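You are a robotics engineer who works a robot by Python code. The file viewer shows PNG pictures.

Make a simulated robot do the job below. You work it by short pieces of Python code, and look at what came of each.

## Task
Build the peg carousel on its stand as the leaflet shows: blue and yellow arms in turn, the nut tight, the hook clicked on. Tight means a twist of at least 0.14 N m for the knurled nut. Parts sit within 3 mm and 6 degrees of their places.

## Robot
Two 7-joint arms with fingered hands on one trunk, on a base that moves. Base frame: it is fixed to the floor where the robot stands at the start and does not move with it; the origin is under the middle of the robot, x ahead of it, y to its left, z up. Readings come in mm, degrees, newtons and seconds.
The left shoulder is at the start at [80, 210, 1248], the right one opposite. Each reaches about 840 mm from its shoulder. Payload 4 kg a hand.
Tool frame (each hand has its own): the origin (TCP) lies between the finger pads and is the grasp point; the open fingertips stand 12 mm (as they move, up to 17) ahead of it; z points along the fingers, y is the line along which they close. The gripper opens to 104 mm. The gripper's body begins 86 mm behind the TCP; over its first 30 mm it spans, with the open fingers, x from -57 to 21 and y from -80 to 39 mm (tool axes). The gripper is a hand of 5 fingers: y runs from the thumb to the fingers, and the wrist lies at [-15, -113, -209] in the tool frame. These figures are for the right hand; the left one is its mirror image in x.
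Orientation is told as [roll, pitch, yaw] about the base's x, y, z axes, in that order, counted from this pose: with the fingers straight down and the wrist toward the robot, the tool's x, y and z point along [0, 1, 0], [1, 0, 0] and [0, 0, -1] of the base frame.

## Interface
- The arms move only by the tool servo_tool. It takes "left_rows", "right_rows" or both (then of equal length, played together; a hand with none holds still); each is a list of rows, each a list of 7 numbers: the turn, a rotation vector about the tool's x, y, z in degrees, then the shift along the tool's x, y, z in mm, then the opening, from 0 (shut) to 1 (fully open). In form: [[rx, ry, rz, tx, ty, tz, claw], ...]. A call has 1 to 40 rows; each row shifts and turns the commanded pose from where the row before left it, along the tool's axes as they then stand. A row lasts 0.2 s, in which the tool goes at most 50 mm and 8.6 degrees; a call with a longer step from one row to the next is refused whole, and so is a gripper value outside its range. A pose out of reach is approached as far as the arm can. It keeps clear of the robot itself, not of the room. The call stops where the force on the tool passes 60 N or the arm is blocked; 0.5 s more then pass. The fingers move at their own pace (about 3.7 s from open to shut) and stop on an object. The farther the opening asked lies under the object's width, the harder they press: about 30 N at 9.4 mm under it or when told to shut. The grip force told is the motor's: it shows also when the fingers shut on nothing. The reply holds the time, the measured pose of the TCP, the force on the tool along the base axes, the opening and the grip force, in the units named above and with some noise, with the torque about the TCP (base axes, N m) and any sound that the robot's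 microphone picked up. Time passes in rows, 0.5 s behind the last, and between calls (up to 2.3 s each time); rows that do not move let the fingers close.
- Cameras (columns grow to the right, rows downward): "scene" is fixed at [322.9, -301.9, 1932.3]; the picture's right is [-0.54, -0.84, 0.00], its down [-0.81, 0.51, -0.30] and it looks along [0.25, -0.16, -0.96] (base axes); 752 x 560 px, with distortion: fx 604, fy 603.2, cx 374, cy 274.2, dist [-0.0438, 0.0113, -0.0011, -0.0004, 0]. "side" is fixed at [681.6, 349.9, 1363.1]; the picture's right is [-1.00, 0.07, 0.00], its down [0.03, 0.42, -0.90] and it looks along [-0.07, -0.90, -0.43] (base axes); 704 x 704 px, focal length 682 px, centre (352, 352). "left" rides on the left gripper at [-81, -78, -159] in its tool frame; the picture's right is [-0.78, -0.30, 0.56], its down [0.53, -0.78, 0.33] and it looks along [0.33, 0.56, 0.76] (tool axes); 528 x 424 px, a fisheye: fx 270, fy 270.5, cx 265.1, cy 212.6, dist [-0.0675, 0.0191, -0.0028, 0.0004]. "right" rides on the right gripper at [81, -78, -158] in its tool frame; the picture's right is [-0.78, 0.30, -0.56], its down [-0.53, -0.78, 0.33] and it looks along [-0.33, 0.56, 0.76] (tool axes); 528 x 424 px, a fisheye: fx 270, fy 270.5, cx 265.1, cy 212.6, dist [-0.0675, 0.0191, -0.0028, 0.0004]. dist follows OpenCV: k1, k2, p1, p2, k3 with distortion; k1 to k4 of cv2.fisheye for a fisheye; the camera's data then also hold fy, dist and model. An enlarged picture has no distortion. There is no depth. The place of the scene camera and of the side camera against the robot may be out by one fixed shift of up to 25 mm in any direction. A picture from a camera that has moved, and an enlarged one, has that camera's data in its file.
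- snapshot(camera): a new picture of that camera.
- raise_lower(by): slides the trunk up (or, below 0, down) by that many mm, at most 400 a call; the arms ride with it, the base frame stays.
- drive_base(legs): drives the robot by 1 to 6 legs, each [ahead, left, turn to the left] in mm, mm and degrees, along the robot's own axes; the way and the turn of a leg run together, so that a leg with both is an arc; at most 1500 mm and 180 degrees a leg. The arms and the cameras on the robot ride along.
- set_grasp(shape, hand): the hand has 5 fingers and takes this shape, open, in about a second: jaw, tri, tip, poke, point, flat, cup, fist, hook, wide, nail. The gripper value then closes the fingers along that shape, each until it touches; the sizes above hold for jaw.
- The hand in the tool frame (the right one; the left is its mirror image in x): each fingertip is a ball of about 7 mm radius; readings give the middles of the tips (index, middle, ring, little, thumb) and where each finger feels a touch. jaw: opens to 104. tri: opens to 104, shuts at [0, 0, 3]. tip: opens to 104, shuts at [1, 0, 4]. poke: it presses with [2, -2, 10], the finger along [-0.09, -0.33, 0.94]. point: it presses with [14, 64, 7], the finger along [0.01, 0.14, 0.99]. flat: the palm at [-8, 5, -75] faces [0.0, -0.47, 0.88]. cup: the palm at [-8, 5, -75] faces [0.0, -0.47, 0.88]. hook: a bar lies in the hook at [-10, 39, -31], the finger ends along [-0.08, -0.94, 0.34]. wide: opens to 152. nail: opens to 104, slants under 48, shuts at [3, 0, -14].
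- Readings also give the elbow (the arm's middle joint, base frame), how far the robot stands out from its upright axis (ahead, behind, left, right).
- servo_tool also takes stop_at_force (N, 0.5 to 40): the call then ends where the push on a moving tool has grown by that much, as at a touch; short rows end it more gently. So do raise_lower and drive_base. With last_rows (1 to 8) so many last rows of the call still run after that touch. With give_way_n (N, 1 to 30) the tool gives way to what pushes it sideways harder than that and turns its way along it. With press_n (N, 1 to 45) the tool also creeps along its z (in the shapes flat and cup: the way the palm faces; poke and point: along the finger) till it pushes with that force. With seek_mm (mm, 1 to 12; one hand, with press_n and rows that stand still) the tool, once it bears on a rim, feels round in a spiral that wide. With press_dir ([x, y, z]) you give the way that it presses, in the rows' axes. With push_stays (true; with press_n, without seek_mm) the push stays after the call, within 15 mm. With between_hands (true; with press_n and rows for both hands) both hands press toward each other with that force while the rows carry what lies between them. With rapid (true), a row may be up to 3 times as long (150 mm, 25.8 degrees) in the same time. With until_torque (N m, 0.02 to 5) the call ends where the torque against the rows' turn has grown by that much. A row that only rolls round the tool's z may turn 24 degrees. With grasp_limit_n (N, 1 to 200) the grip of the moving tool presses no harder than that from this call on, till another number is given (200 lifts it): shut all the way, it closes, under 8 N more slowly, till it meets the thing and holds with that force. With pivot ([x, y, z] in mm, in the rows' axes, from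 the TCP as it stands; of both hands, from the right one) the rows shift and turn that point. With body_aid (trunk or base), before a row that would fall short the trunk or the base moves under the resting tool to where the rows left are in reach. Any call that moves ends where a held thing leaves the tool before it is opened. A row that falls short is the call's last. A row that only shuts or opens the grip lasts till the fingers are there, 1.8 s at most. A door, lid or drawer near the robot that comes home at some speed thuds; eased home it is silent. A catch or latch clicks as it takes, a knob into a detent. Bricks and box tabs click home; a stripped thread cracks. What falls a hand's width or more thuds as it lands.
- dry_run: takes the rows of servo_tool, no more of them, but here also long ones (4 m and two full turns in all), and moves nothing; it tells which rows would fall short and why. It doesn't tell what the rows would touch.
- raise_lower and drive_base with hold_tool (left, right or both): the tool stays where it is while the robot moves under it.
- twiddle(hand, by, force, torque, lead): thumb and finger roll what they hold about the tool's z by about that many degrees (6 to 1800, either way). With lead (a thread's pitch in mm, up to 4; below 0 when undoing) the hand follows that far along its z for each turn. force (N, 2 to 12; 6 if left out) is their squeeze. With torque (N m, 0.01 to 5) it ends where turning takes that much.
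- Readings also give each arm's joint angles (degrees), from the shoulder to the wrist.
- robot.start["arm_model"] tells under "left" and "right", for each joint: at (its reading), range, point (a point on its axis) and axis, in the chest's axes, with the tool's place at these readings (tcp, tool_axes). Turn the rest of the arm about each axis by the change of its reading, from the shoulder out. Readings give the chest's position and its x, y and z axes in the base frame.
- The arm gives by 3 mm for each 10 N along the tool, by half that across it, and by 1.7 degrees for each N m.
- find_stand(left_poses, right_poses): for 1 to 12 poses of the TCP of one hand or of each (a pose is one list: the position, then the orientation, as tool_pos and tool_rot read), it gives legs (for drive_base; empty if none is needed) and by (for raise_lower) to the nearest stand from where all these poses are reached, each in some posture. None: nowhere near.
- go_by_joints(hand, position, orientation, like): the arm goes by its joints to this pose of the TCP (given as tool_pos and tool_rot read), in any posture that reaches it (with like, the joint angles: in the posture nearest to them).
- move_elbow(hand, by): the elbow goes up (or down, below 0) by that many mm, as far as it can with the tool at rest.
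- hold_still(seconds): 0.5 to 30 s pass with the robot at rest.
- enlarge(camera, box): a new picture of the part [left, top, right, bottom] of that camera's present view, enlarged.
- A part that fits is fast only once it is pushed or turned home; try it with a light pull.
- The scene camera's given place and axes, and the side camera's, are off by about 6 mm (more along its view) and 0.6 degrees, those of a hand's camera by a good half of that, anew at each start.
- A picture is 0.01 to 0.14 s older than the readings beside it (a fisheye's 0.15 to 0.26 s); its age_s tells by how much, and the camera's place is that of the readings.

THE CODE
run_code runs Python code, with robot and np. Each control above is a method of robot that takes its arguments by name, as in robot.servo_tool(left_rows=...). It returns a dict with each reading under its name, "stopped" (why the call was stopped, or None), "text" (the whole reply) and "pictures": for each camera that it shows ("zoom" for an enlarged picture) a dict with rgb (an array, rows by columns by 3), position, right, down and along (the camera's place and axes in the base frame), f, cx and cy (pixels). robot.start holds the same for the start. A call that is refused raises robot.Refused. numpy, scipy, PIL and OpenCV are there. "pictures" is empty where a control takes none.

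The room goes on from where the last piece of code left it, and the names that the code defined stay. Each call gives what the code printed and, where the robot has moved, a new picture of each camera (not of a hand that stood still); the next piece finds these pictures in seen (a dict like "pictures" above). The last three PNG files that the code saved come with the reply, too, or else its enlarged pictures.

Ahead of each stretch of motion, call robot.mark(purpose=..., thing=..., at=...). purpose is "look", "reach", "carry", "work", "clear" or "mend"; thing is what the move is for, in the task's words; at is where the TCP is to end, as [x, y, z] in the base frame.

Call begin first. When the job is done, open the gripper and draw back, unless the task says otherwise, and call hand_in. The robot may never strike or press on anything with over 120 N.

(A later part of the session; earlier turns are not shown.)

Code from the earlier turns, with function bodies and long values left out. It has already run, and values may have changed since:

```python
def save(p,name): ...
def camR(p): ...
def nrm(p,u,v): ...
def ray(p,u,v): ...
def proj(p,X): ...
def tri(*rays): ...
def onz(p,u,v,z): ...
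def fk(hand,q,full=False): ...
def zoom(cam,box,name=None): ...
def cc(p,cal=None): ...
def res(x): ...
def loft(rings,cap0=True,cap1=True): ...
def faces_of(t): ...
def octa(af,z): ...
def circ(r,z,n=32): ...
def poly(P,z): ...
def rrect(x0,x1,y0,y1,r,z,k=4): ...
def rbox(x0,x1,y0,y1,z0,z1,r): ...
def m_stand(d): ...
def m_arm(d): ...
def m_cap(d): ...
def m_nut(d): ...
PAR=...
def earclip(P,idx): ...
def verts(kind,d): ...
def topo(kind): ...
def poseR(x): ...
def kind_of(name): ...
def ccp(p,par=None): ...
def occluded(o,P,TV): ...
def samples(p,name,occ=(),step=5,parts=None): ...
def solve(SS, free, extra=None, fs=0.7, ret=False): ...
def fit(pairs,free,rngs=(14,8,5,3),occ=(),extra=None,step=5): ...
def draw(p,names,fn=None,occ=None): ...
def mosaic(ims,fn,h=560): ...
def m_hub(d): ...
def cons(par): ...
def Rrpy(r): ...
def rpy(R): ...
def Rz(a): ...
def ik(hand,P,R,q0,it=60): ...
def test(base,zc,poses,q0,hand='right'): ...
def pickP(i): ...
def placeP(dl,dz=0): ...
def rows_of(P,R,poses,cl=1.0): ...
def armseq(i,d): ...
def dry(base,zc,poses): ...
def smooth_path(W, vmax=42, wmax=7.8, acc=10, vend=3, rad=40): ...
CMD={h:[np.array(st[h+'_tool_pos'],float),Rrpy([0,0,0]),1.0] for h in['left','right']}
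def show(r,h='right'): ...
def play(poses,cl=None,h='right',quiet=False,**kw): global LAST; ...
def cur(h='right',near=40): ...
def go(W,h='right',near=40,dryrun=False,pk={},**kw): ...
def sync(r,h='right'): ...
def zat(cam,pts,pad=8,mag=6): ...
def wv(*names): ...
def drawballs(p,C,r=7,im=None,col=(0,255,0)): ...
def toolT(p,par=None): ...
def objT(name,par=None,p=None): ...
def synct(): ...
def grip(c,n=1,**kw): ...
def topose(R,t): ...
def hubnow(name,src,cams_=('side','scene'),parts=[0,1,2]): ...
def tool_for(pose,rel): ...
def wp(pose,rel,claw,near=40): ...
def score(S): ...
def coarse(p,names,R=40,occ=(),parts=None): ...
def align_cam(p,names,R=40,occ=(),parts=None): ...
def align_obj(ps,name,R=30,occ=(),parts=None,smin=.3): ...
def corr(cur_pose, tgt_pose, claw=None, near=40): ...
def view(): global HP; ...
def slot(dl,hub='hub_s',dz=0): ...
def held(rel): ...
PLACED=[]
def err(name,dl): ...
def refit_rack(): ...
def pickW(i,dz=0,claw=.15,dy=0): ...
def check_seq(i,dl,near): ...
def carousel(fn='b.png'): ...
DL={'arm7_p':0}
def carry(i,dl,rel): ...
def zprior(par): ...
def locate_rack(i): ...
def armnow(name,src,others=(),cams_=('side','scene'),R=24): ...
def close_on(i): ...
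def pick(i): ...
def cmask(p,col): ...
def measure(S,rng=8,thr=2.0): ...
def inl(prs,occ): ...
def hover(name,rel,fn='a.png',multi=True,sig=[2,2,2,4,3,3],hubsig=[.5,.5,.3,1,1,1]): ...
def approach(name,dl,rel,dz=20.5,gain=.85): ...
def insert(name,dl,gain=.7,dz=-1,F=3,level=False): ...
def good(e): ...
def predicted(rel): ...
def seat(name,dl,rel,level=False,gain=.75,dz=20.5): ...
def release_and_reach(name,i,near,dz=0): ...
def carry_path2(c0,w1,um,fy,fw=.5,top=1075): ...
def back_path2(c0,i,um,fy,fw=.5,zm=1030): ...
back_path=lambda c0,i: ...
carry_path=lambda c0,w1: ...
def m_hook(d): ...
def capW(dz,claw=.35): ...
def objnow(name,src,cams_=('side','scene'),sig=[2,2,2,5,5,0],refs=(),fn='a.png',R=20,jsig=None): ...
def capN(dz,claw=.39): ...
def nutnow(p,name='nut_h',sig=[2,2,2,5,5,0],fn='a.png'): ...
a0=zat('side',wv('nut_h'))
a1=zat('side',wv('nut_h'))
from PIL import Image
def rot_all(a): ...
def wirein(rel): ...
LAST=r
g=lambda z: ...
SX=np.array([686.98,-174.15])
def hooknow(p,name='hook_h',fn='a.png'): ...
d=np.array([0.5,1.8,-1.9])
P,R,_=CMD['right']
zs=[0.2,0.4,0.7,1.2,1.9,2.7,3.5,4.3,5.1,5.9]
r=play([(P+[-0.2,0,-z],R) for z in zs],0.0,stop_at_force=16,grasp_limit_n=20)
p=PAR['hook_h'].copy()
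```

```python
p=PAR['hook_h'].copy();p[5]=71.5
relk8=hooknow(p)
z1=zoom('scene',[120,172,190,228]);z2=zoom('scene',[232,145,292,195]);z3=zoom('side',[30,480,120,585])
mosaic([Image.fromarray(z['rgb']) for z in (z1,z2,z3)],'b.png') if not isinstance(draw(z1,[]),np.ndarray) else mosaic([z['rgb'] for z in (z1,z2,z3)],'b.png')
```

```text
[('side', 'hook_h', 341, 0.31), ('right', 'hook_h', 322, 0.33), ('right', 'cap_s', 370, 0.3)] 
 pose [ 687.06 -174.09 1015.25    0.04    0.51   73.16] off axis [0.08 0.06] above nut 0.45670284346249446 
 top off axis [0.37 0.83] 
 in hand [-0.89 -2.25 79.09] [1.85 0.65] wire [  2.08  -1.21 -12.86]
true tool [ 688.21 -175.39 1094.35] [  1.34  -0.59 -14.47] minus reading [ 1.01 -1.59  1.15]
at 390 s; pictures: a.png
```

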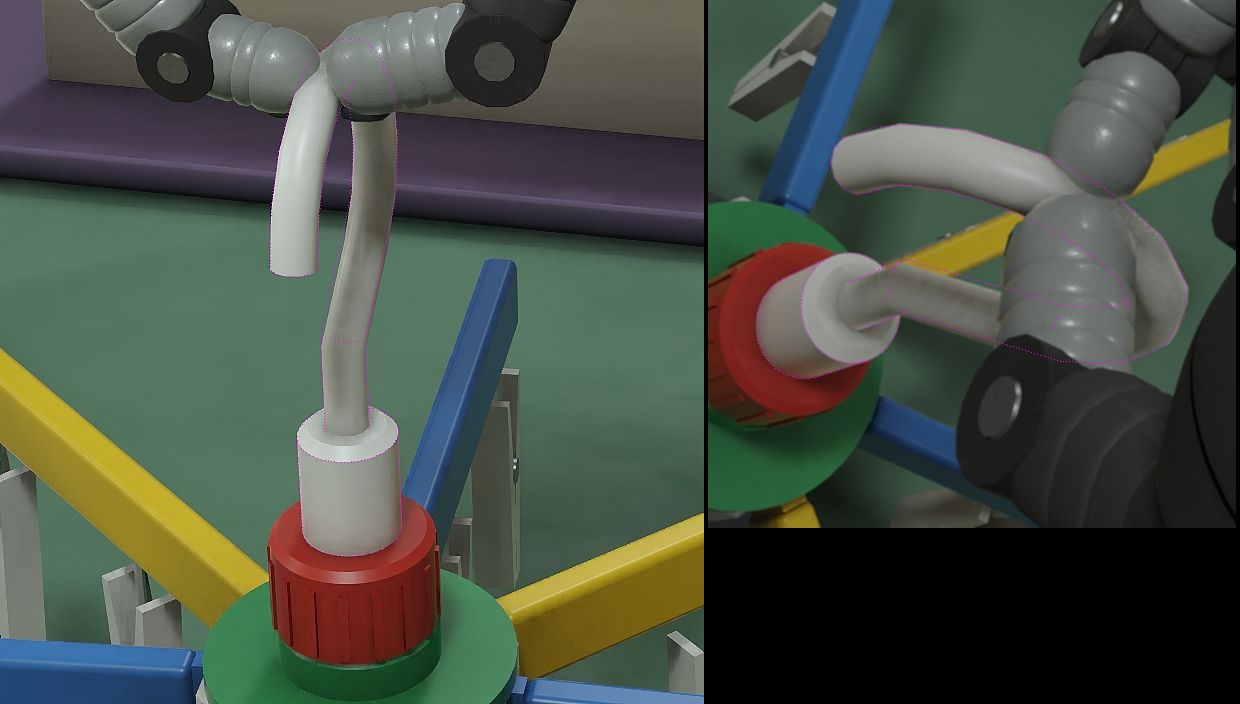

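View /tmp

```text
4.0K	/tmp
```

```python
P,R,_=CMD['right'];A=np.r_[SX,P[2]]
zs=np.array([1.2,2.4,3.4,4.2,4.9,5.5,6.0]);an=np.array([1,2,3,4,5,5,5.])
poses=[(A+Rz(a)@(P-A)+[0,-0.3*a/5,z],Rz(a)@R) for z,a in zip(zs,an)]
poses+=poses[-1:]*3
r=play(poses,0.0,grasp_limit_n=14);print(r.get('heard'))
p=PAR['hook_h'].copy();p[5]+=5
zl=zat('side',wv('nut_s','hub_s'))
for n,s in (('nut_p','nut_s'),('cap_p','cap_s')): PAR[n]=PAR[s].copy()
o=fit([(zl,'nut_p'),(zl,'cap_p')],{'nut_p':(None,[1,.01,3,1,.01,0]),'cap_p':(None,[1,.01,3,1,.01,0])},rngs=(14,8,5,3),step=4,occ=['nut_p','cap_p']);print(PAR['nut_p']-PAR['nut_s'],PAR['cap_p']-PAR['cap_s'],o[1])
relk9=hooknow(p)
```

```text
t 392.3 stop: None pos [686.0, -174.3, 1095.0] rot [0.7, -0.6, -9.7] F [-0.8, 0.6, 1.2] T [-0.02, 0.0, -0.02] w 0.8 ff 14.2
   cmd [ 688.32 -175.57 1100.35] [ 1.34 -0.59 -9.47] q [-52.4, 57.8, -1.8, 44.8, -32.5, -85.9, 64.8] elbow [410.7, -418.6, 1219.8]
    right_mean force : [-0.03, -0.12, 1.51]
    right_touch : [[4.9, 2.2, -11.0], None, None, None, [3.0, -5.0, -11.6]]
    right joints allow a turn about the tool's z of : [30.0, -130.0]
None
[-0.11  0.   -0.11 -0.07 -0.    0.  ] [-0.09 -0.   -0.01 -0.17 -0.    0.  ] [('side', 'nut_p', 185, 0.26), ('side', 'cap_p', 340, 0.23)]
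[('side', 'hook_h', 334, 0.26), ('right', 'hook_h', 333, 0.4), ('right', 'cap_s', 377, 0.32)] 
 pose [ 686.76 -174.02 1015.59   -0.27    0.23   78.29] off axis [-0.22  0.13] above nut 0.7989612848300567 
 top off axis [-0.57  0.58] 
 in hand [ 0.56 -2.09 80.3 ] [0.95 0.32] wire [  2.08  -1.58 -11.68]
true tool [ 687.75 -175.76 1095.89] [ 0.71 -0.58 -9.77] minus reading [ 1.75 -1.46  0.89]
at 392 s; pictures: scene, right, side, a.png
```

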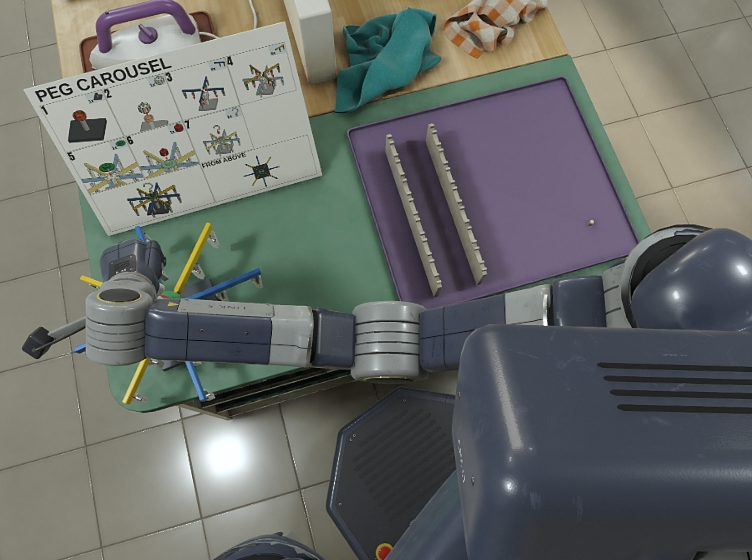

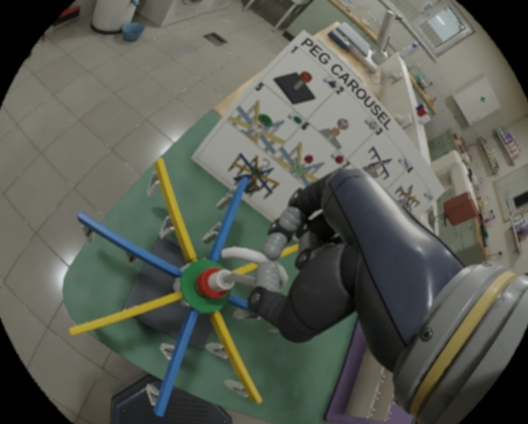

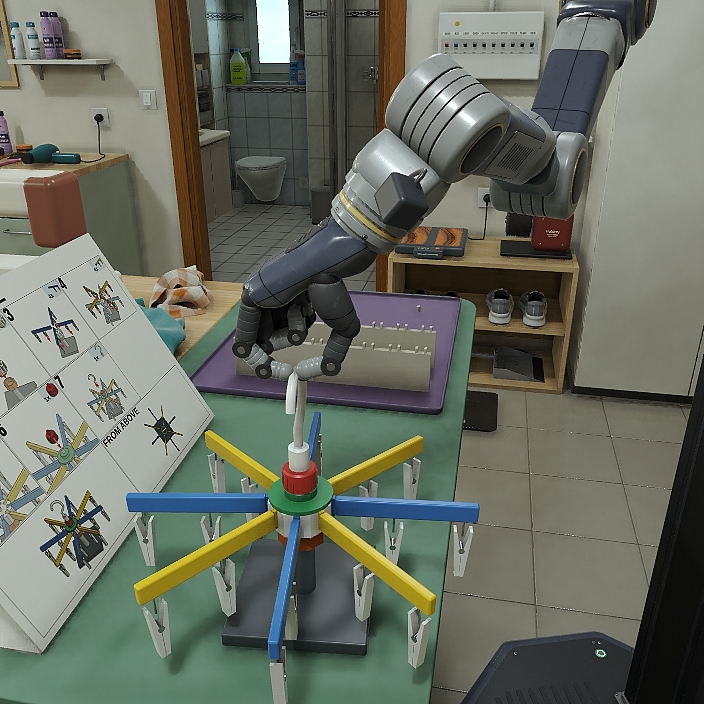

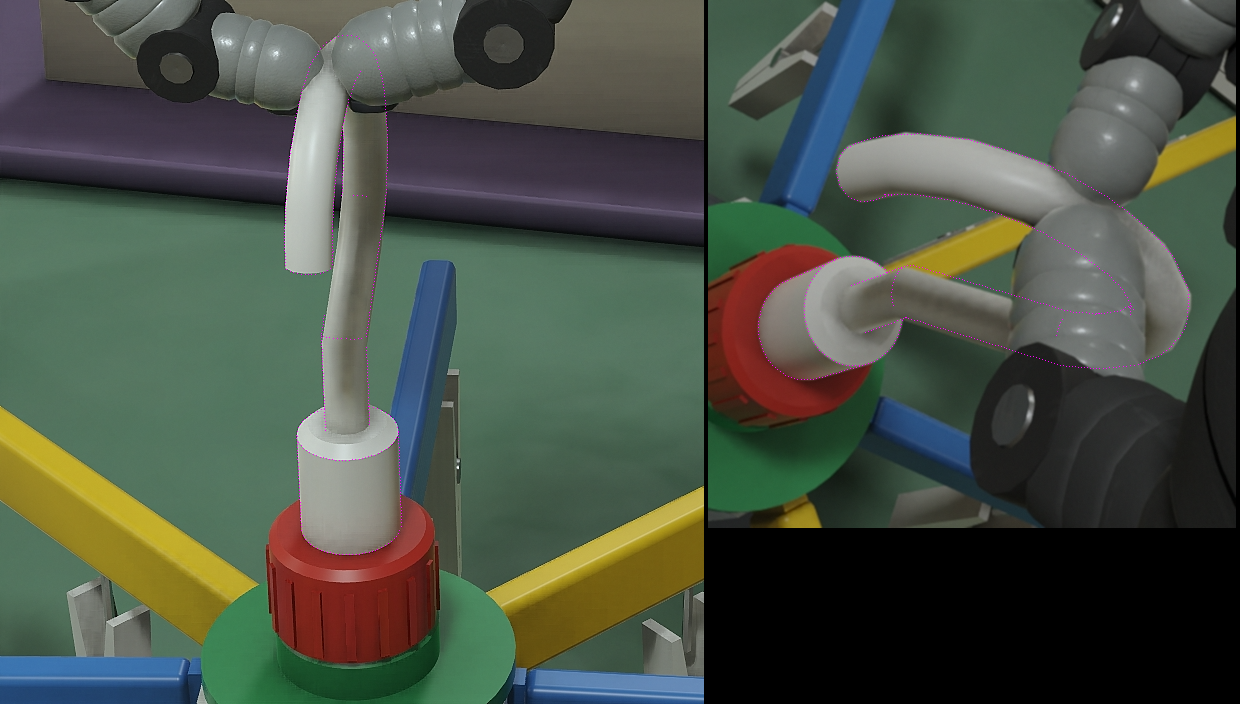

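```python
rot_all(4.8)
zs_=zat('side',wv('hub_s',*PLACED))
o=fit([(zs_,n) for n in PLACED],{n:(None,[.3,.3,.3,1,1,3]) for n in PLACED},occ=['hub_s','stand','cap_s','nut_s']+PLACED,rngs=(14,8,4,3),step=6)
print(PAR['hub_s'])
for n in PLACED: print(n,end='');err(n,DL[n])
P,R,_=CMD['right'];A=np.r_[SX,P[2]]
zs=np.array([0.7,1.4,2.0,2.5]);an=-np.array([0.6,1.2,1.8,2.2])
poses=[(A+Rz(a)@(P-A)+[0,0,z],Rz(a)@R) for z,a in zip(zs,an)]
poses+=poses[-1:]*3
r=play(poses,0.0,grasp_limit_n=10);print(r.get('heard'))
rot_all(-2.2)
p=PAR['hook_h'].copy();p[5]-=2.2
zl=zat('side',wv('nut_s','hub_s'))
for n,s in (('nut_p','nut_s'),('cap_p','cap_s')): PAR[n]=PAR[s].copy()
o=fit([(zl,'nut_p'),(zl,'cap_p')],{'nut_p':(None,[1,.01,3,1,.01,0]),'cap_p':(None,[1,.01,3,1,.01,0])},rngs=(14,8,5,3),step=4,occ=['nut_p','cap_p']);print(PAR['nut_p']-PAR['nut_s'],PAR['cap_p']-PAR['cap_s'],o[1])
relk9=hooknow(p)
```

```text
[ 686.94 -174.1   983.96    0.02   -0.02   -7.31]
arm7_p in slot axes (out, across, up, roll, pitch, yaw): [-0.11  0.38 -0.45  0.14  1.47  0.13] foot [ -0.58   0.42 -18.45]
arm6_p in slot axes (out, across, up, roll, pitch, yaw): [ 0.23 -0.08  0.08  0.01  2.03  0.06] foot [ -0.4   -0.07 -17.91]
arm3_p in slot axes (out, across, up, roll, pitch, yaw): [-0.13  0.   -0.31  0.03  1.19  0.56] foot [ -0.51   0.01 -18.31]
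arm0_p in slot axes (out, across, up, roll, pitch, yaw): [-0.43 -0.31 -0.3   0.1   1.59 -0.02] foot [ -0.93  -0.28 -18.3 ]
arm1_p in slot axes (out, across, up, roll, pitch, yaw): [-0.18 -0.35 -0.26  0.08  2.44  0.74] foot [ -0.94  -0.33 -18.24]
arm2_p in slot axes (out, across, up, roll, pitch, yaw): [ 0.13 -0.09 -0.24  0.29  1.4   0.32] foot [ -0.31  -0.   -18.23]
arm4_p in slot axes (out, across, up, roll, pitch, yaw): [ 0.26  0.04 -0.22 -0.3   1.65  0.15] foot [ -0.25  -0.05 -18.21]
arm5_p in slot axes (out, across, up, roll, pitch, yaw): [ 0.52  0.3  -0.19  0.55  1.55  0.2 ] foot [  0.03   0.47 -18.19]
t 393.8 stop: None pos [686.3, -175.1, 1095.3] rot [0.8, -0.7, -11.8] F [0.3, -1.8, -3.2] T [-0.11, 0.01, -0.1] w 1.2 ff 9.9
   cmd [ 687.69 -175.79 1098.39] [  0.71  -0.58 -11.97] q [-52.7, 58.7, -1.8, 43.0, -33.2, -86.5, 67.2] elbow [410.0, -414.8, 1223.0]
    right_mean force : [0.08, -2.12, -3.98]
    right_touch : [[12.6, -0.6, -6.8], None, None, None, [6.5, -6.2, -11.6]]
    right joints allow a turn about the tool's z of : [20.0, -130.0]
None
[-0.26  0.   -0.52  0.29  0.    0.  ] [-0.14  0.   -0.25 -1.92 -0.    0.  ] [('side', 'nut_p', 164, 1.28), ('side', 'cap_p', 342, 0.24)]
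[('side', 'hook_h', 351, 0.34), ('right', 'hook_h', 330, 0.5), ('right', 'cap_s', 343, 0.61)] 
 pose [ 686.78 -173.45 1015.11   -0.64    1.69   78.37] off axis [-0.2  0.7] above nut 0.31796977544718175 
 top off axis [-0.66  3.57] 
 in hand [ 1.77 -3.29 79.86] [2.57 0.09] wire [  5.91  -3.15 -12.05]
true tool [ 688.38 -176.86 1094.96] [  0.89  -0.73 -11.89] minus reading [ 2.08 -1.76 -0.34]
at 394 s; pictures: scene, side, a.png
```

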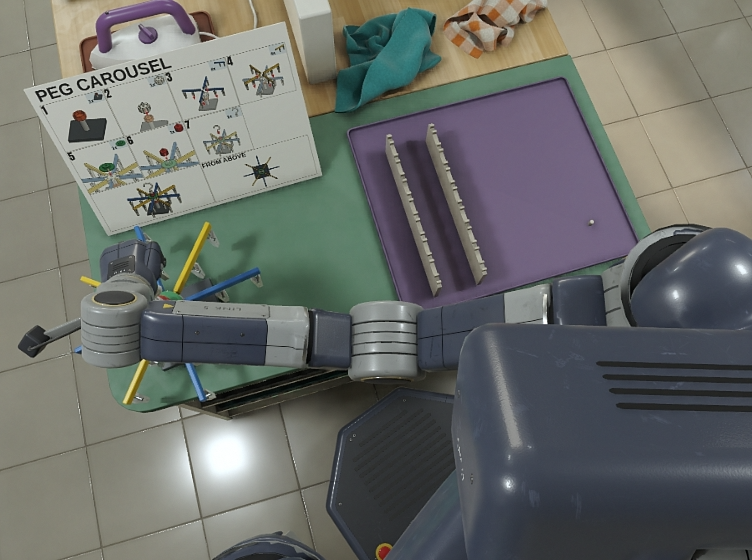

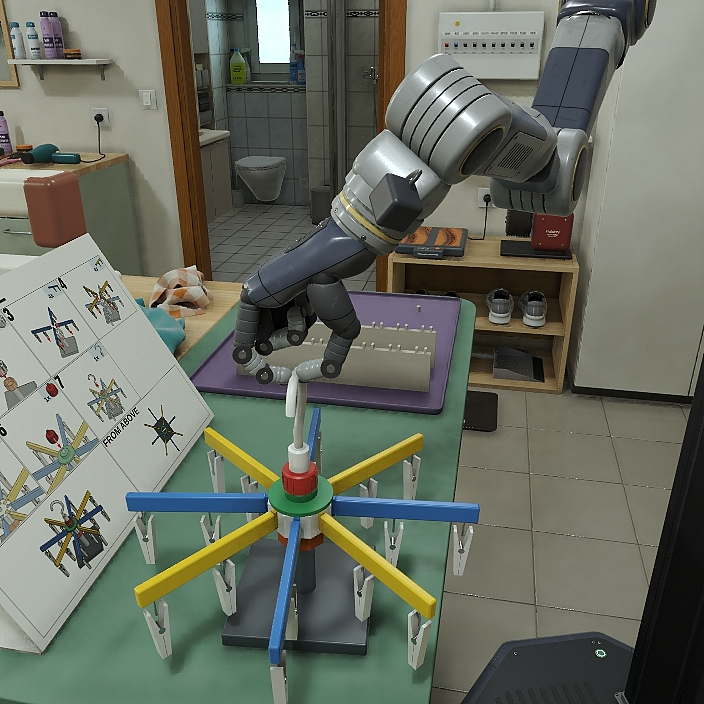

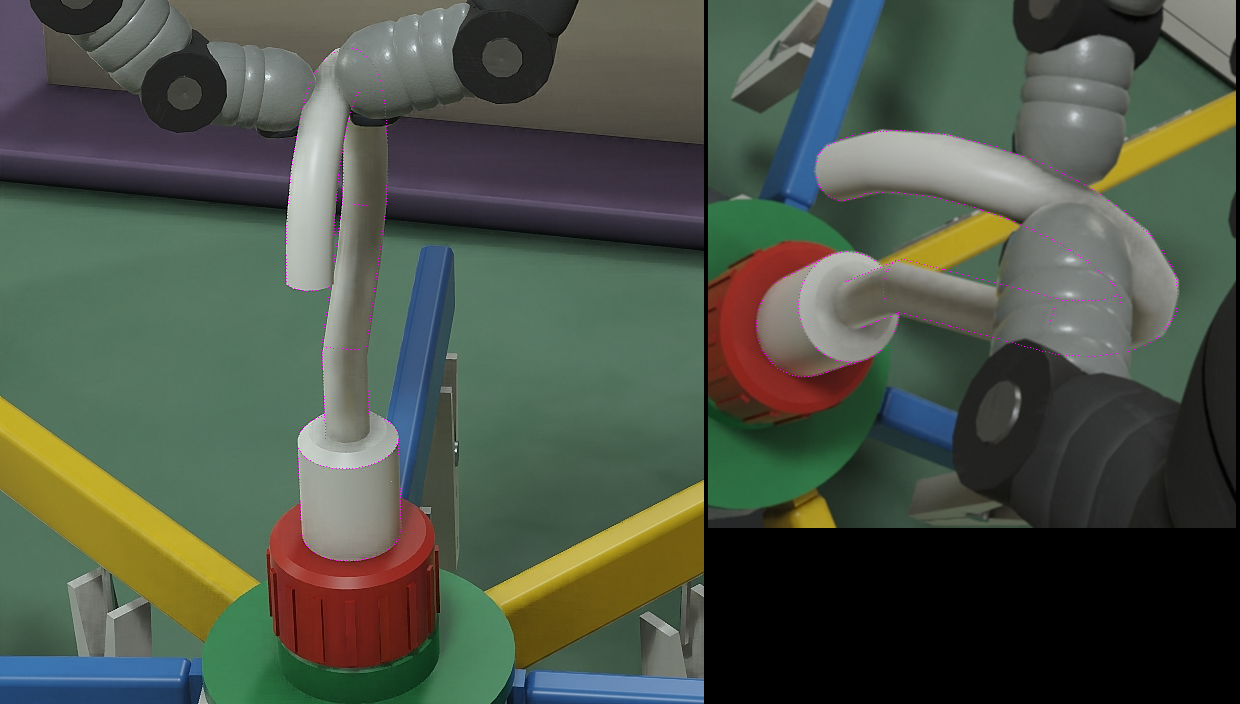

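```python
robot.mark(purpose='clear',thing='hook',at=[560,-400,1170])
r=grip(0.27,1);print(r['right_fingertips'],r.get('heard'))
zl=zat('side',wv('nut_s','hub_s'))
for n,s in (('nut_p','nut_s'),('cap_p','cap_s')): PAR[n]=PAR[s].copy()
o=fit([(zl,'nut_p'),(zl,'cap_p')],{'nut_p':(None,[1,.01,3,1,.01,0]),'cap_p':(None,[1,.01,3,1,.01,0])},rngs=(14,8,5,3),step=4,occ=['nut_p','cap_p']);print(PAR['nut_p']-PAR['nut_s'],PAR['cap_p']-PAR['cap_s'],o[1])
rot_all(2.3)
relk9=hooknow(np.r_[SX,1015.4,0,0,78.3])
```

```text
t 396.1 stop: None pos [686.4, -175.6, 1095.3] rot [0.7, -0.7, -11.8] F [0.2, 0.7, -0.3] T [0.02, 0.02, 0.0] w 27.8 ff 0.0
   cmd [ 688.38 -176.86 1094.96] [  0.89  -0.73 -11.89] q [-52.6, 58.8, -1.7, 43.0, -33.2, -86.5, 67.1] elbow [410.7, -416.7, 1221.9]
    right_mean force : [0.17, -0.43, -0.14]
    right joints allow a turn about the tool's z of : [20.0, -130.0]
[[1.4, 20.9, -13.9], [-9.3, -3.9, -48.1], [-24.6, -7.9, -56.3], [-37.0, -7.8, -62.2], [1.1, -22.4, -14.7]] None
[-0.04  0.   -0.03  0.14 -0.    0.  ] [-0.01 -0.    0.04 -0.01  0.    0.  ] [('side', 'nut_p', 182, 0.26), ('side', 'cap_p', 335, 0.2)]
[('side', 'hook_h', 380, 0.29), ('right', 'hook_h', 374, 0.4), ('right', 'cap_s', 351, 0.23)] 
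 pose [ 686.92 -174.08 1015.61   -0.06    0.     78.1 ] off axis [-0.06  0.07] above nut 0.8219125855998755 
 top off axis [-0.15  0.09] 
 in hand [ 0.24 -2.85 80.54] [0.79 0.58] wire [  1.51  -1.92 -11.44]
true tool [ 688.57 -175.8  1096.17] [  0.78  -0.63 -11.75] minus reading [ 2.17 -0.2   0.87]
at 396 s; pictures: scene, right, side, a.png
```

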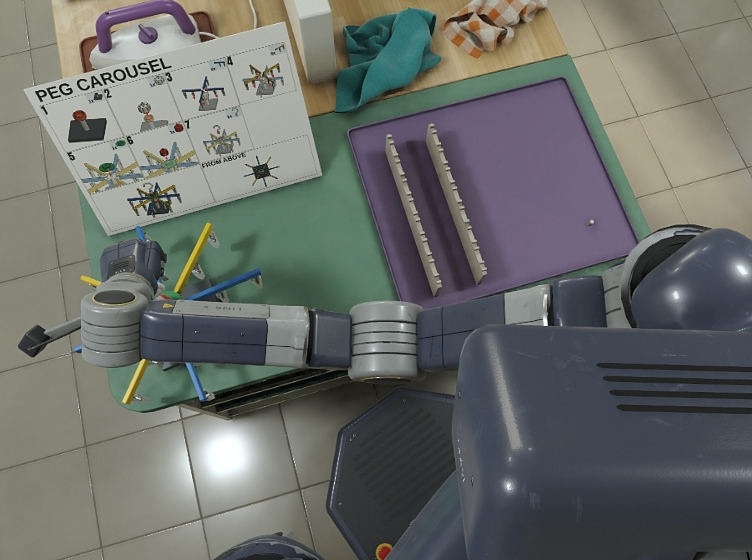

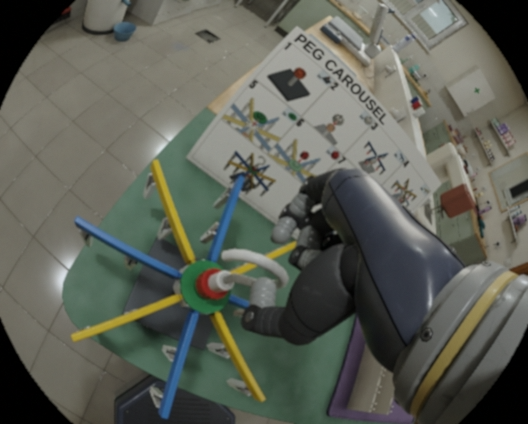

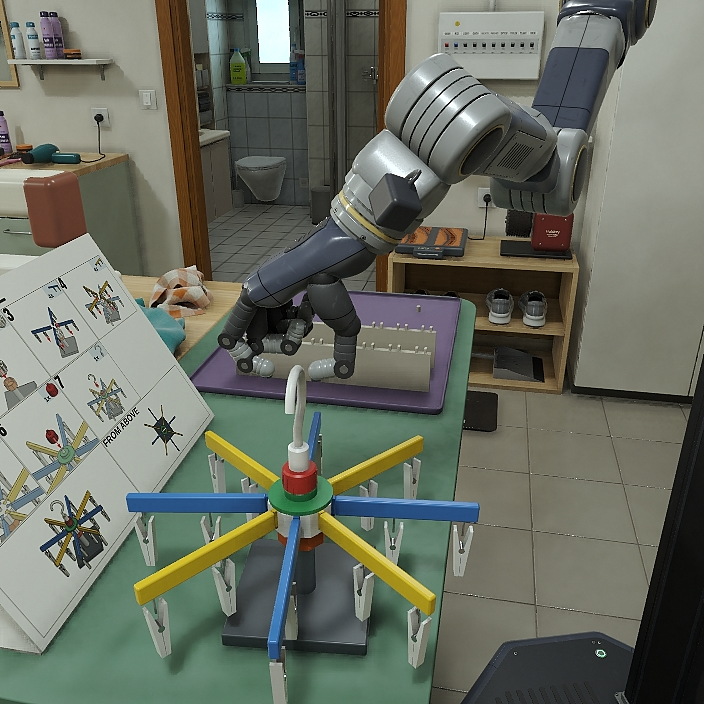

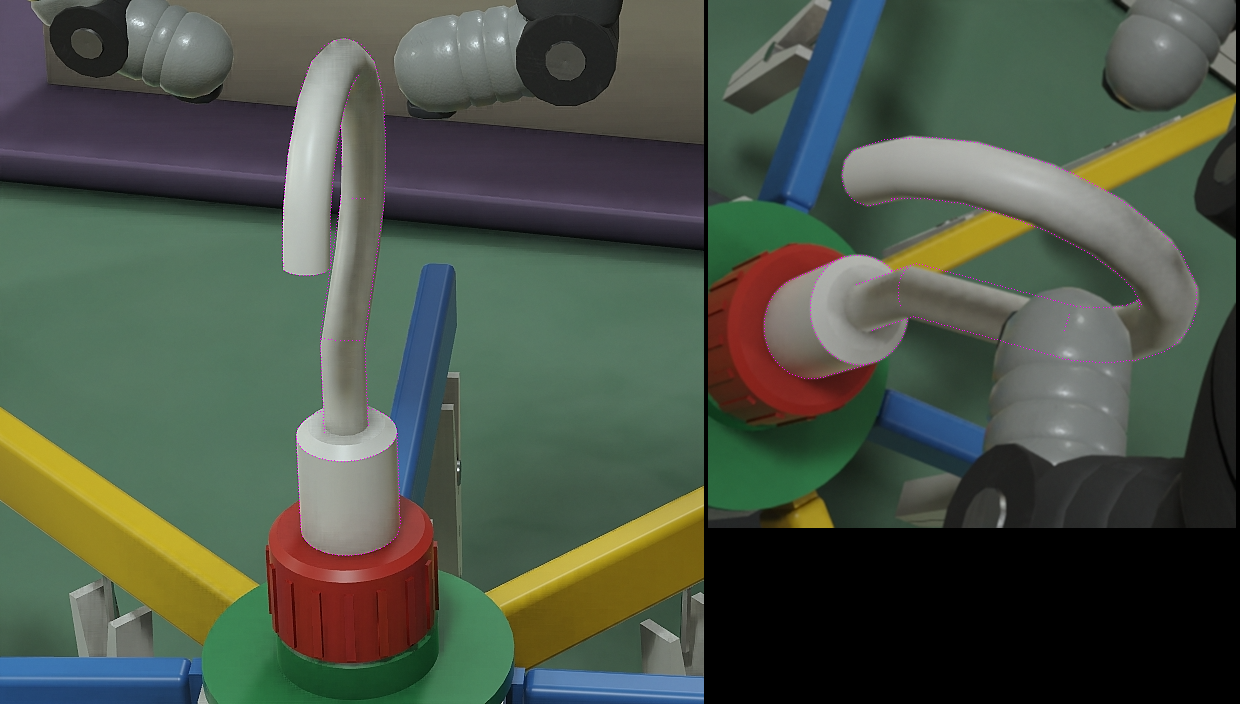

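```python
c=cur(near=0)
W=[np.r_[c[0]-1,c[1],1150,0,0,c[5],0.45],np.r_[650,-290,1175,0,0,-5,0.8],np.r_[560,-560,1170,0,0,0,1.0]]
pk=dict(vmax=42,wmax=6,acc=7,vend=4,rad=30)
robot.mark(purpose='clear',thing='hook',at=[560,-560,1170])
if go(W,near=0,dryrun=True,pk=pk):
    r=go(W,near=0,pk=pk);print(r.get('heard'))
    carousel()
    PAR['hook_s']=PAR['hook_h'].copy();PAR['stand_e']=PAR['stand'].copy()
    ns=['cap_s','nut_s','hook_s'];ps=[zat(k,wv(*ns)) for k in ('side','scene')];pb=[zat(k,wv('stand')) for k in ('side','scene')]
    o=fit([(p,n) for p in ps for n in ns],{'cap_s':(None,[1,1,1,2,2,0]),'nut_s':(None,[1,1,1,2,2,0]),'hook_s':(None,[1,1,1,2,2,3])},rngs=(6,4,3),step=4,occ=ns)
    o=fit([(p,'stand_e') for p in pb],{'stand_e':(None,[2,2,0,0,0,3])},rngs=(8,4,3),step=5,occ=['hub_s','cap_s','stand_e']+PLACED)
    for n in ns+['stand','stand_e']: print(n,PAR[n])
    mosaic([draw(p,[]) for p in ps],'a.png')
    # knurl unwrapped, just after tightening and now
    import cv2
    a2=zat('side',wv('nut_s'))
    def unwrap(p):
        th=np.radians(np.arange(55,145,0.25));zz=PAR['nut_s'][2]+np.arange(3,14,0.25)
        X=np.array([[PAR['nut_s'][0]+15.1*np.cos(t),PAR['nut_s'][1]+15.1*np.sin(t),z] for z in zz for t in th])
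        uv=np.array(proj(ccp(p),X)).reshape(len(zz),len(th),-1)[...,:2].astype(np.float32)
        return cv2.remap(p['rgb'][...,0].astype(np.float32),uv[...,0],uv[...,1],cv2.INTER_LINEAR)
    u1,u2=unwrap(a1),unwrap(a2)
    from scipy.ndimage import gaussian_filter1d as gf
    s1,s2=[gf(u.mean(0),2)-gf(u.mean(0),25) for u in (u1,u2)]
    cc=[(np.corrcoef(s1[45:-45],np.roll(s2,-k)[45:-45])[0,1],k*0.25) for k in range(-40,41)];print('knurl turned by',max(cc))
    Image.fromarray(np.clip(np.vstack([u1,u2])*2,0,255).astype(np.uint8)).resize((1080,264)).save('c.png')
```

```text
17 rows: every row is in reach
t 400.1 stop: None pos [558.3, -558.6, 1170.9] rot [0.0, 0.2, 0.0] F [-0.1, -0.1, 0.6] T [-0.01, 0.03, -0.01] w 97.2 ff 0.0
   cmd [ 560. -560. 1170.] [0. 0. 0.] q [-43.9, 18.8, 35.2, 138.6, -18.6, -115.4, -3.6] elbow [321.0, -554.6, 1105.0]
    right joints allow a turn about the tool's z of : [220.0, -10.0]
None
hub [ 686.92 -174.17  983.92    0.06   -0.12   -7.14]
arm7_p in slot axes (out, across, up, roll, pitch, yaw): [-0.04  0.37 -0.44  0.21  1.41 -0.12] foot [ -0.48   0.43 -18.43]
arm6_p in slot axes (out, across, up, roll, pitch, yaw): [-0.28 -0.24 -0.22 -0.02  2.15 -0.26] foot [ -0.95  -0.25 -18.21]
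arm3_p in slot axes (out, across, up, roll, pitch, yaw): [-0.08 -0.03 -0.31 -0.27  1.7  -0.05] foot [ -0.61  -0.12 -18.3 ]
arm0_p in slot axes (out, across, up, roll, pitch, yaw): [-0.49 -0.37 -0.27  0.66  1.51 -0.05] foot [ -0.97  -0.16 -18.26]
arm1_p in slot axes (out, across, up, roll, pitch, yaw): [-0.23 -0.34 -0.17 -0.58  1.57  0.02] foot [ -0.72  -0.53 -18.16]
arm2_p in slot axes (out, across, up, roll, pitch, yaw): [ 0.15 -0.08 -0.19  0.11  1.7  -0.06] foot [ -0.38  -0.04 -18.18]
arm4_p in slot axes (out, across, up, roll, pitch, yaw): [ 0.3   0.03 -0.09 -0.79  1.59 -0.04] foot [ -0.2   -0.21 -18.08]
arm5_p in slot axes (out, across, up, roll, pitch, yaw): [ 0.52  0.3  -0.13  0.49  1.75 -0.09] foot [ -0.03   0.45 -18.12]
cap_s [ 686.49 -174.28  983.98    0.14    0.06    0.  ]
nut_s [ 687.02 -174.2   995.22   -0.23   -0.22   54.62]
hook_s [ 686.92 -174.21 1015.48   -0.06   -0.02   78.05]
stand [ 686.93 -174.11  959.46    0.      0.     -9.54]
stand_e [ 686.9  -174.11  959.46    0.      0.     -9.57]
knurl turned by (np.float64(0.9330090974576383), 7.0)
at 405 s; pictures: scene, right, side, b.png, a.png, c.png
```

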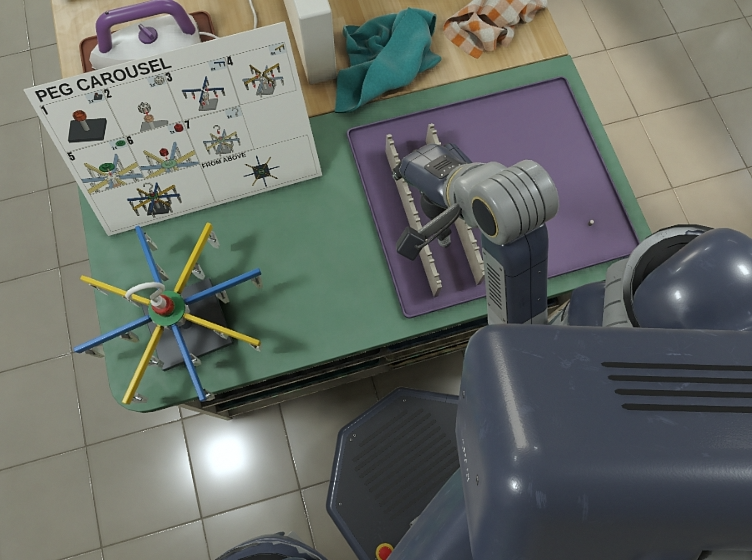

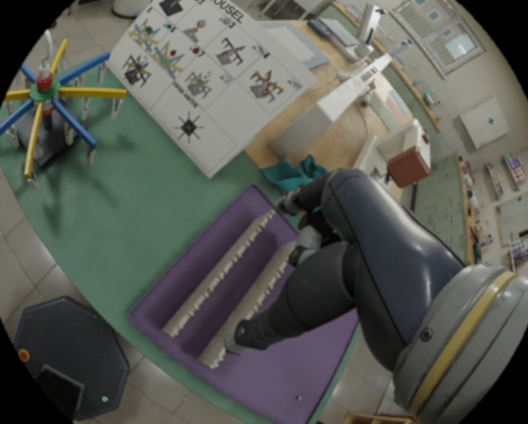

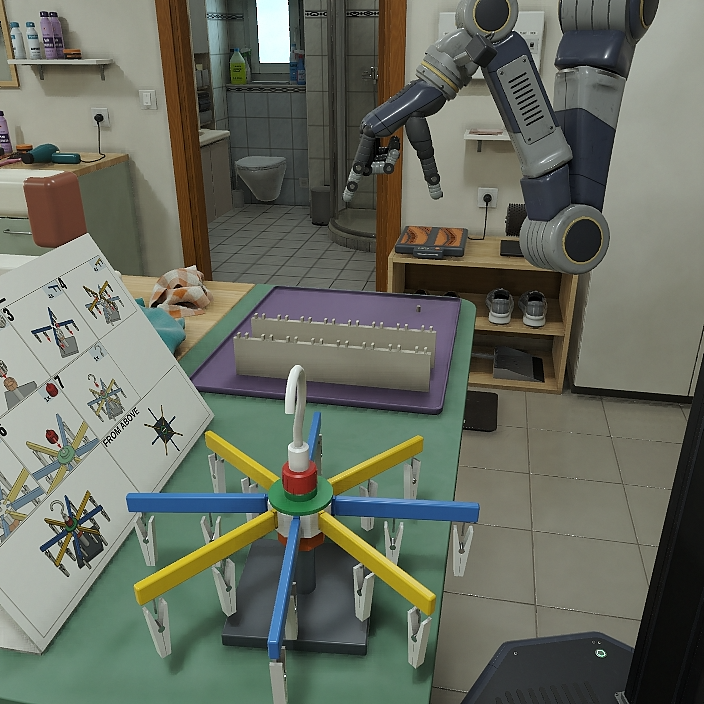

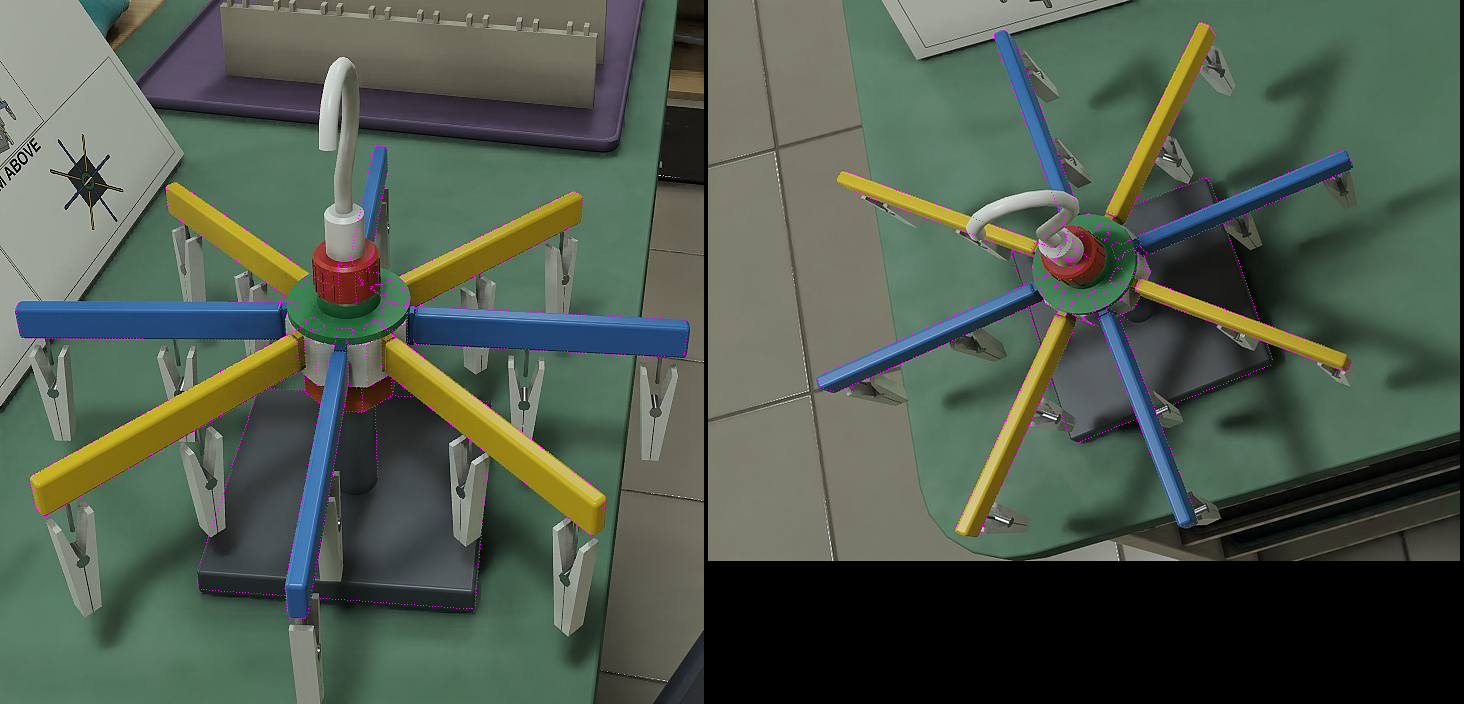

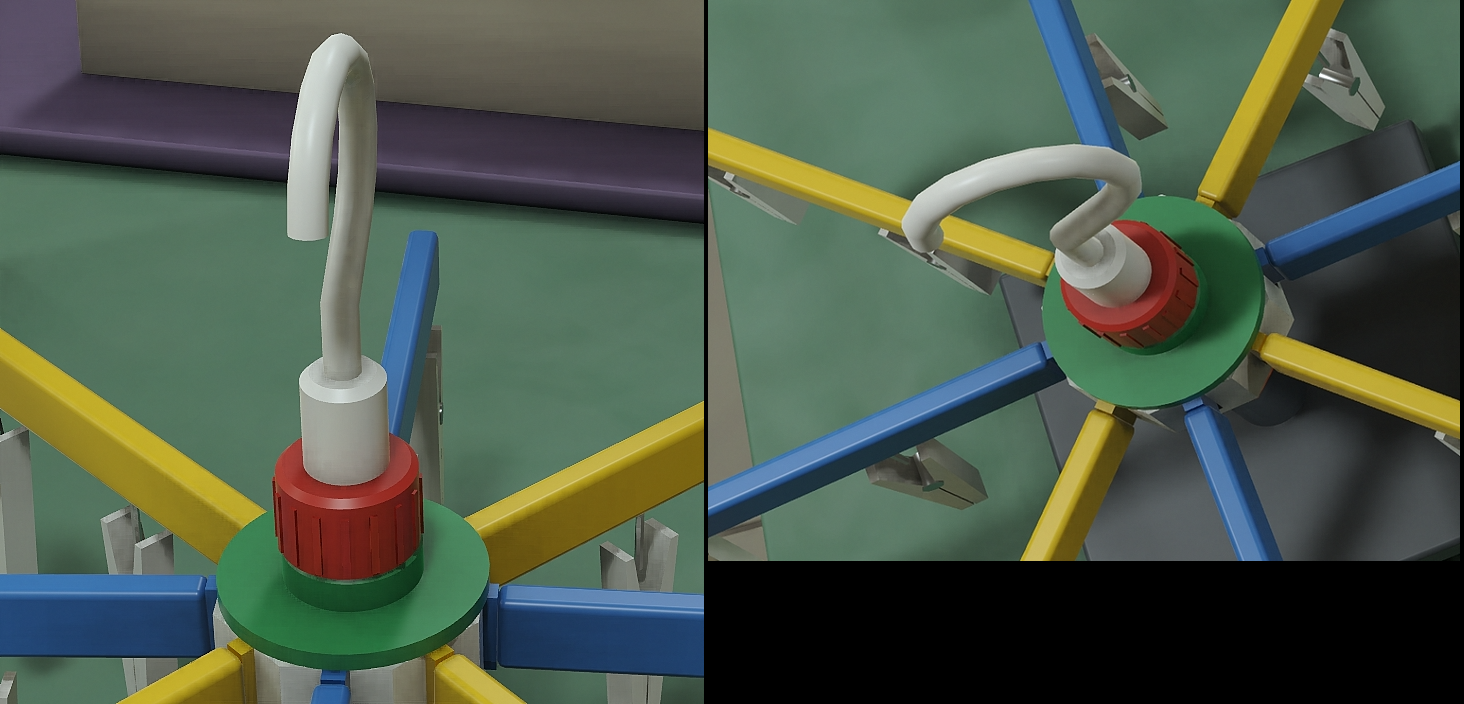

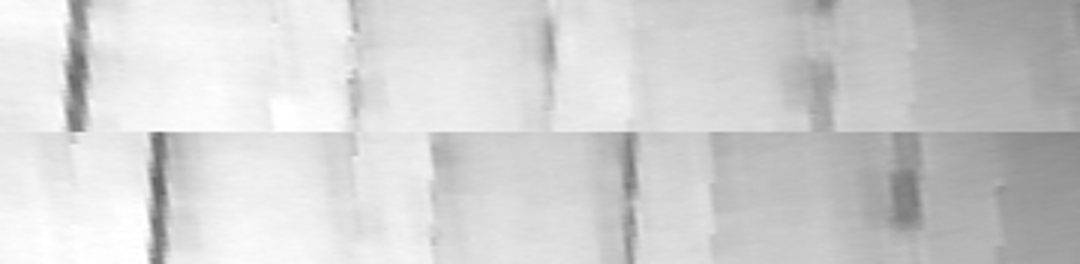

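```python
res={}
for nm,p,yaw0 in (('after twiddle',a0,-12.1),('under 0.22',a1,-12.3),('now',a2,-7.14)):
    PAR['nut_q']=PAR['nut_s'].copy();PAR['hub_q']=PAR['hub_s'].copy();PAR['hub_q'][5]=yaw0
    fit([(p,'nut_q')],{'nut_q':(None,[1,.01,1,.01,.01,0])},rngs=(6,4,3),step=4)
    keepn=PAR['nut_s'].copy();PAR['nut_s']=PAR['nut_q'].copy();u=unwrap(p);PAR['nut_s']=keepn
    res[nm]=gf(u.mean(0),2)-gf(u.mean(0),25);print(nm,PAR['nut_q'][:3])
def turn(a,b): return max((np.corrcoef(res[a][45:-45],np.roll(res[b],-k)[45:-45])[0,1],k*0.25) for k in range(-44,45))
print('twiddle -> 0.22',turn('after twiddle','under 0.22'));print('0.22 -> now',turn('under 0.22','now'));print('twiddle -> now',turn('after twiddle','now'),'hub turned +5.0')
```

```text
Traceback (most recent call last):
  File "code117", line 4, in <module>
    fit([(p,'nut_q')],{'nut_q':(None,[1,.01,1,.01,.01,0])},rngs=(6,4,3),step=4)
    ~~~^^^^^^^^^^^^^^^^^^^^^^^^^^^^^^^^^^^^^^^^^^^^^^^^^^^^^^^^^^^^^^^^^^^^^^^^
  File "code10", line 169, in fit
    SS=[measure(samples(q[0],q[1],occ,step,q[2] if len(q)>2 else None),rg) for q in pairs]
                ~~~~~~~^^^^^^^^^^^^^^^^^^^^^^^^^^^^^^^^^^^^^^^^^^^^^^^
  File "code10", line 95, in samples
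    q=ccp(p);k=kind_of(name);tp=topo(k);R,t=objT(name,p=p);V=verts(k,PAR['d_'+k])@R.T+t;o=q['position']
  File "code10", line 87, in ccp
    return cc(p,{p['cam']:d})
TypeError: 'list' object is not callable
at 405 s; pictures: none, as the robot has not moved
```

```python
import linecache,ast
src=None
for k in range(1,118):
    t=''.join(linecache.getlines('code%d'%k))
    if 'def cc(' in t and 'linecache' not in t:
        for nd in ast.walk(ast.parse(t)):
            if isinstance(nd,ast.FunctionDef) and nd.name=='cc': src=ast.unparse(nd)
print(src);exec(src,globals())
res={}
for nm,p in (('after twiddle',a0),('under 0.22',a1),('now',a2)):
    PAR['nut_q']=PAR['nut_s'].copy()
    fit([(p,'nut_q')],{'nut_q':(None,[1,.01,1,.01,.01,0])},rngs=(6,4,3),step=4)
    keepn=PAR['nut_s'].copy();PAR['nut_s']=PAR['nut_q'].copy();u=unwrap(p);PAR['nut_s']=keepn
    res[nm]=gf(u.mean(0),2)-gf(u.mean(0),25);print(nm,PAR['nut_q'][:3])
def kturn(a,b): return max((np.corrcoef(res[a][45:-45],np.roll(res[b],-k)[45:-45])[0,1],k*0.25) for k in range(-44,45))
print('twiddle -> 0.22',kturn('after twiddle','under 0.22'));print('0.22 -> now',kturn('under 0.22','now'));print('twiddle -> now',kturn('after twiddle','now'),'hub turned +5.0')
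```

```text
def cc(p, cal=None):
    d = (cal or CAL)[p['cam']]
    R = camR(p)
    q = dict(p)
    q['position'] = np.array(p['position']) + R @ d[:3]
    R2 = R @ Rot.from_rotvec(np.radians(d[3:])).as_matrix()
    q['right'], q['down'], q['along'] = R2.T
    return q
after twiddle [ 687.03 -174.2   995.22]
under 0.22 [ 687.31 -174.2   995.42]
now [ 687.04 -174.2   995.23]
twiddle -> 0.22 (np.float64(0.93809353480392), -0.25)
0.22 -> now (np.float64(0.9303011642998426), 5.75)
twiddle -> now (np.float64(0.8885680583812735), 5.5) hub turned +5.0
at 405 s; pictures: none, as the robot has not moved
```

Request:
hand_in()

```text
Handed in.
```

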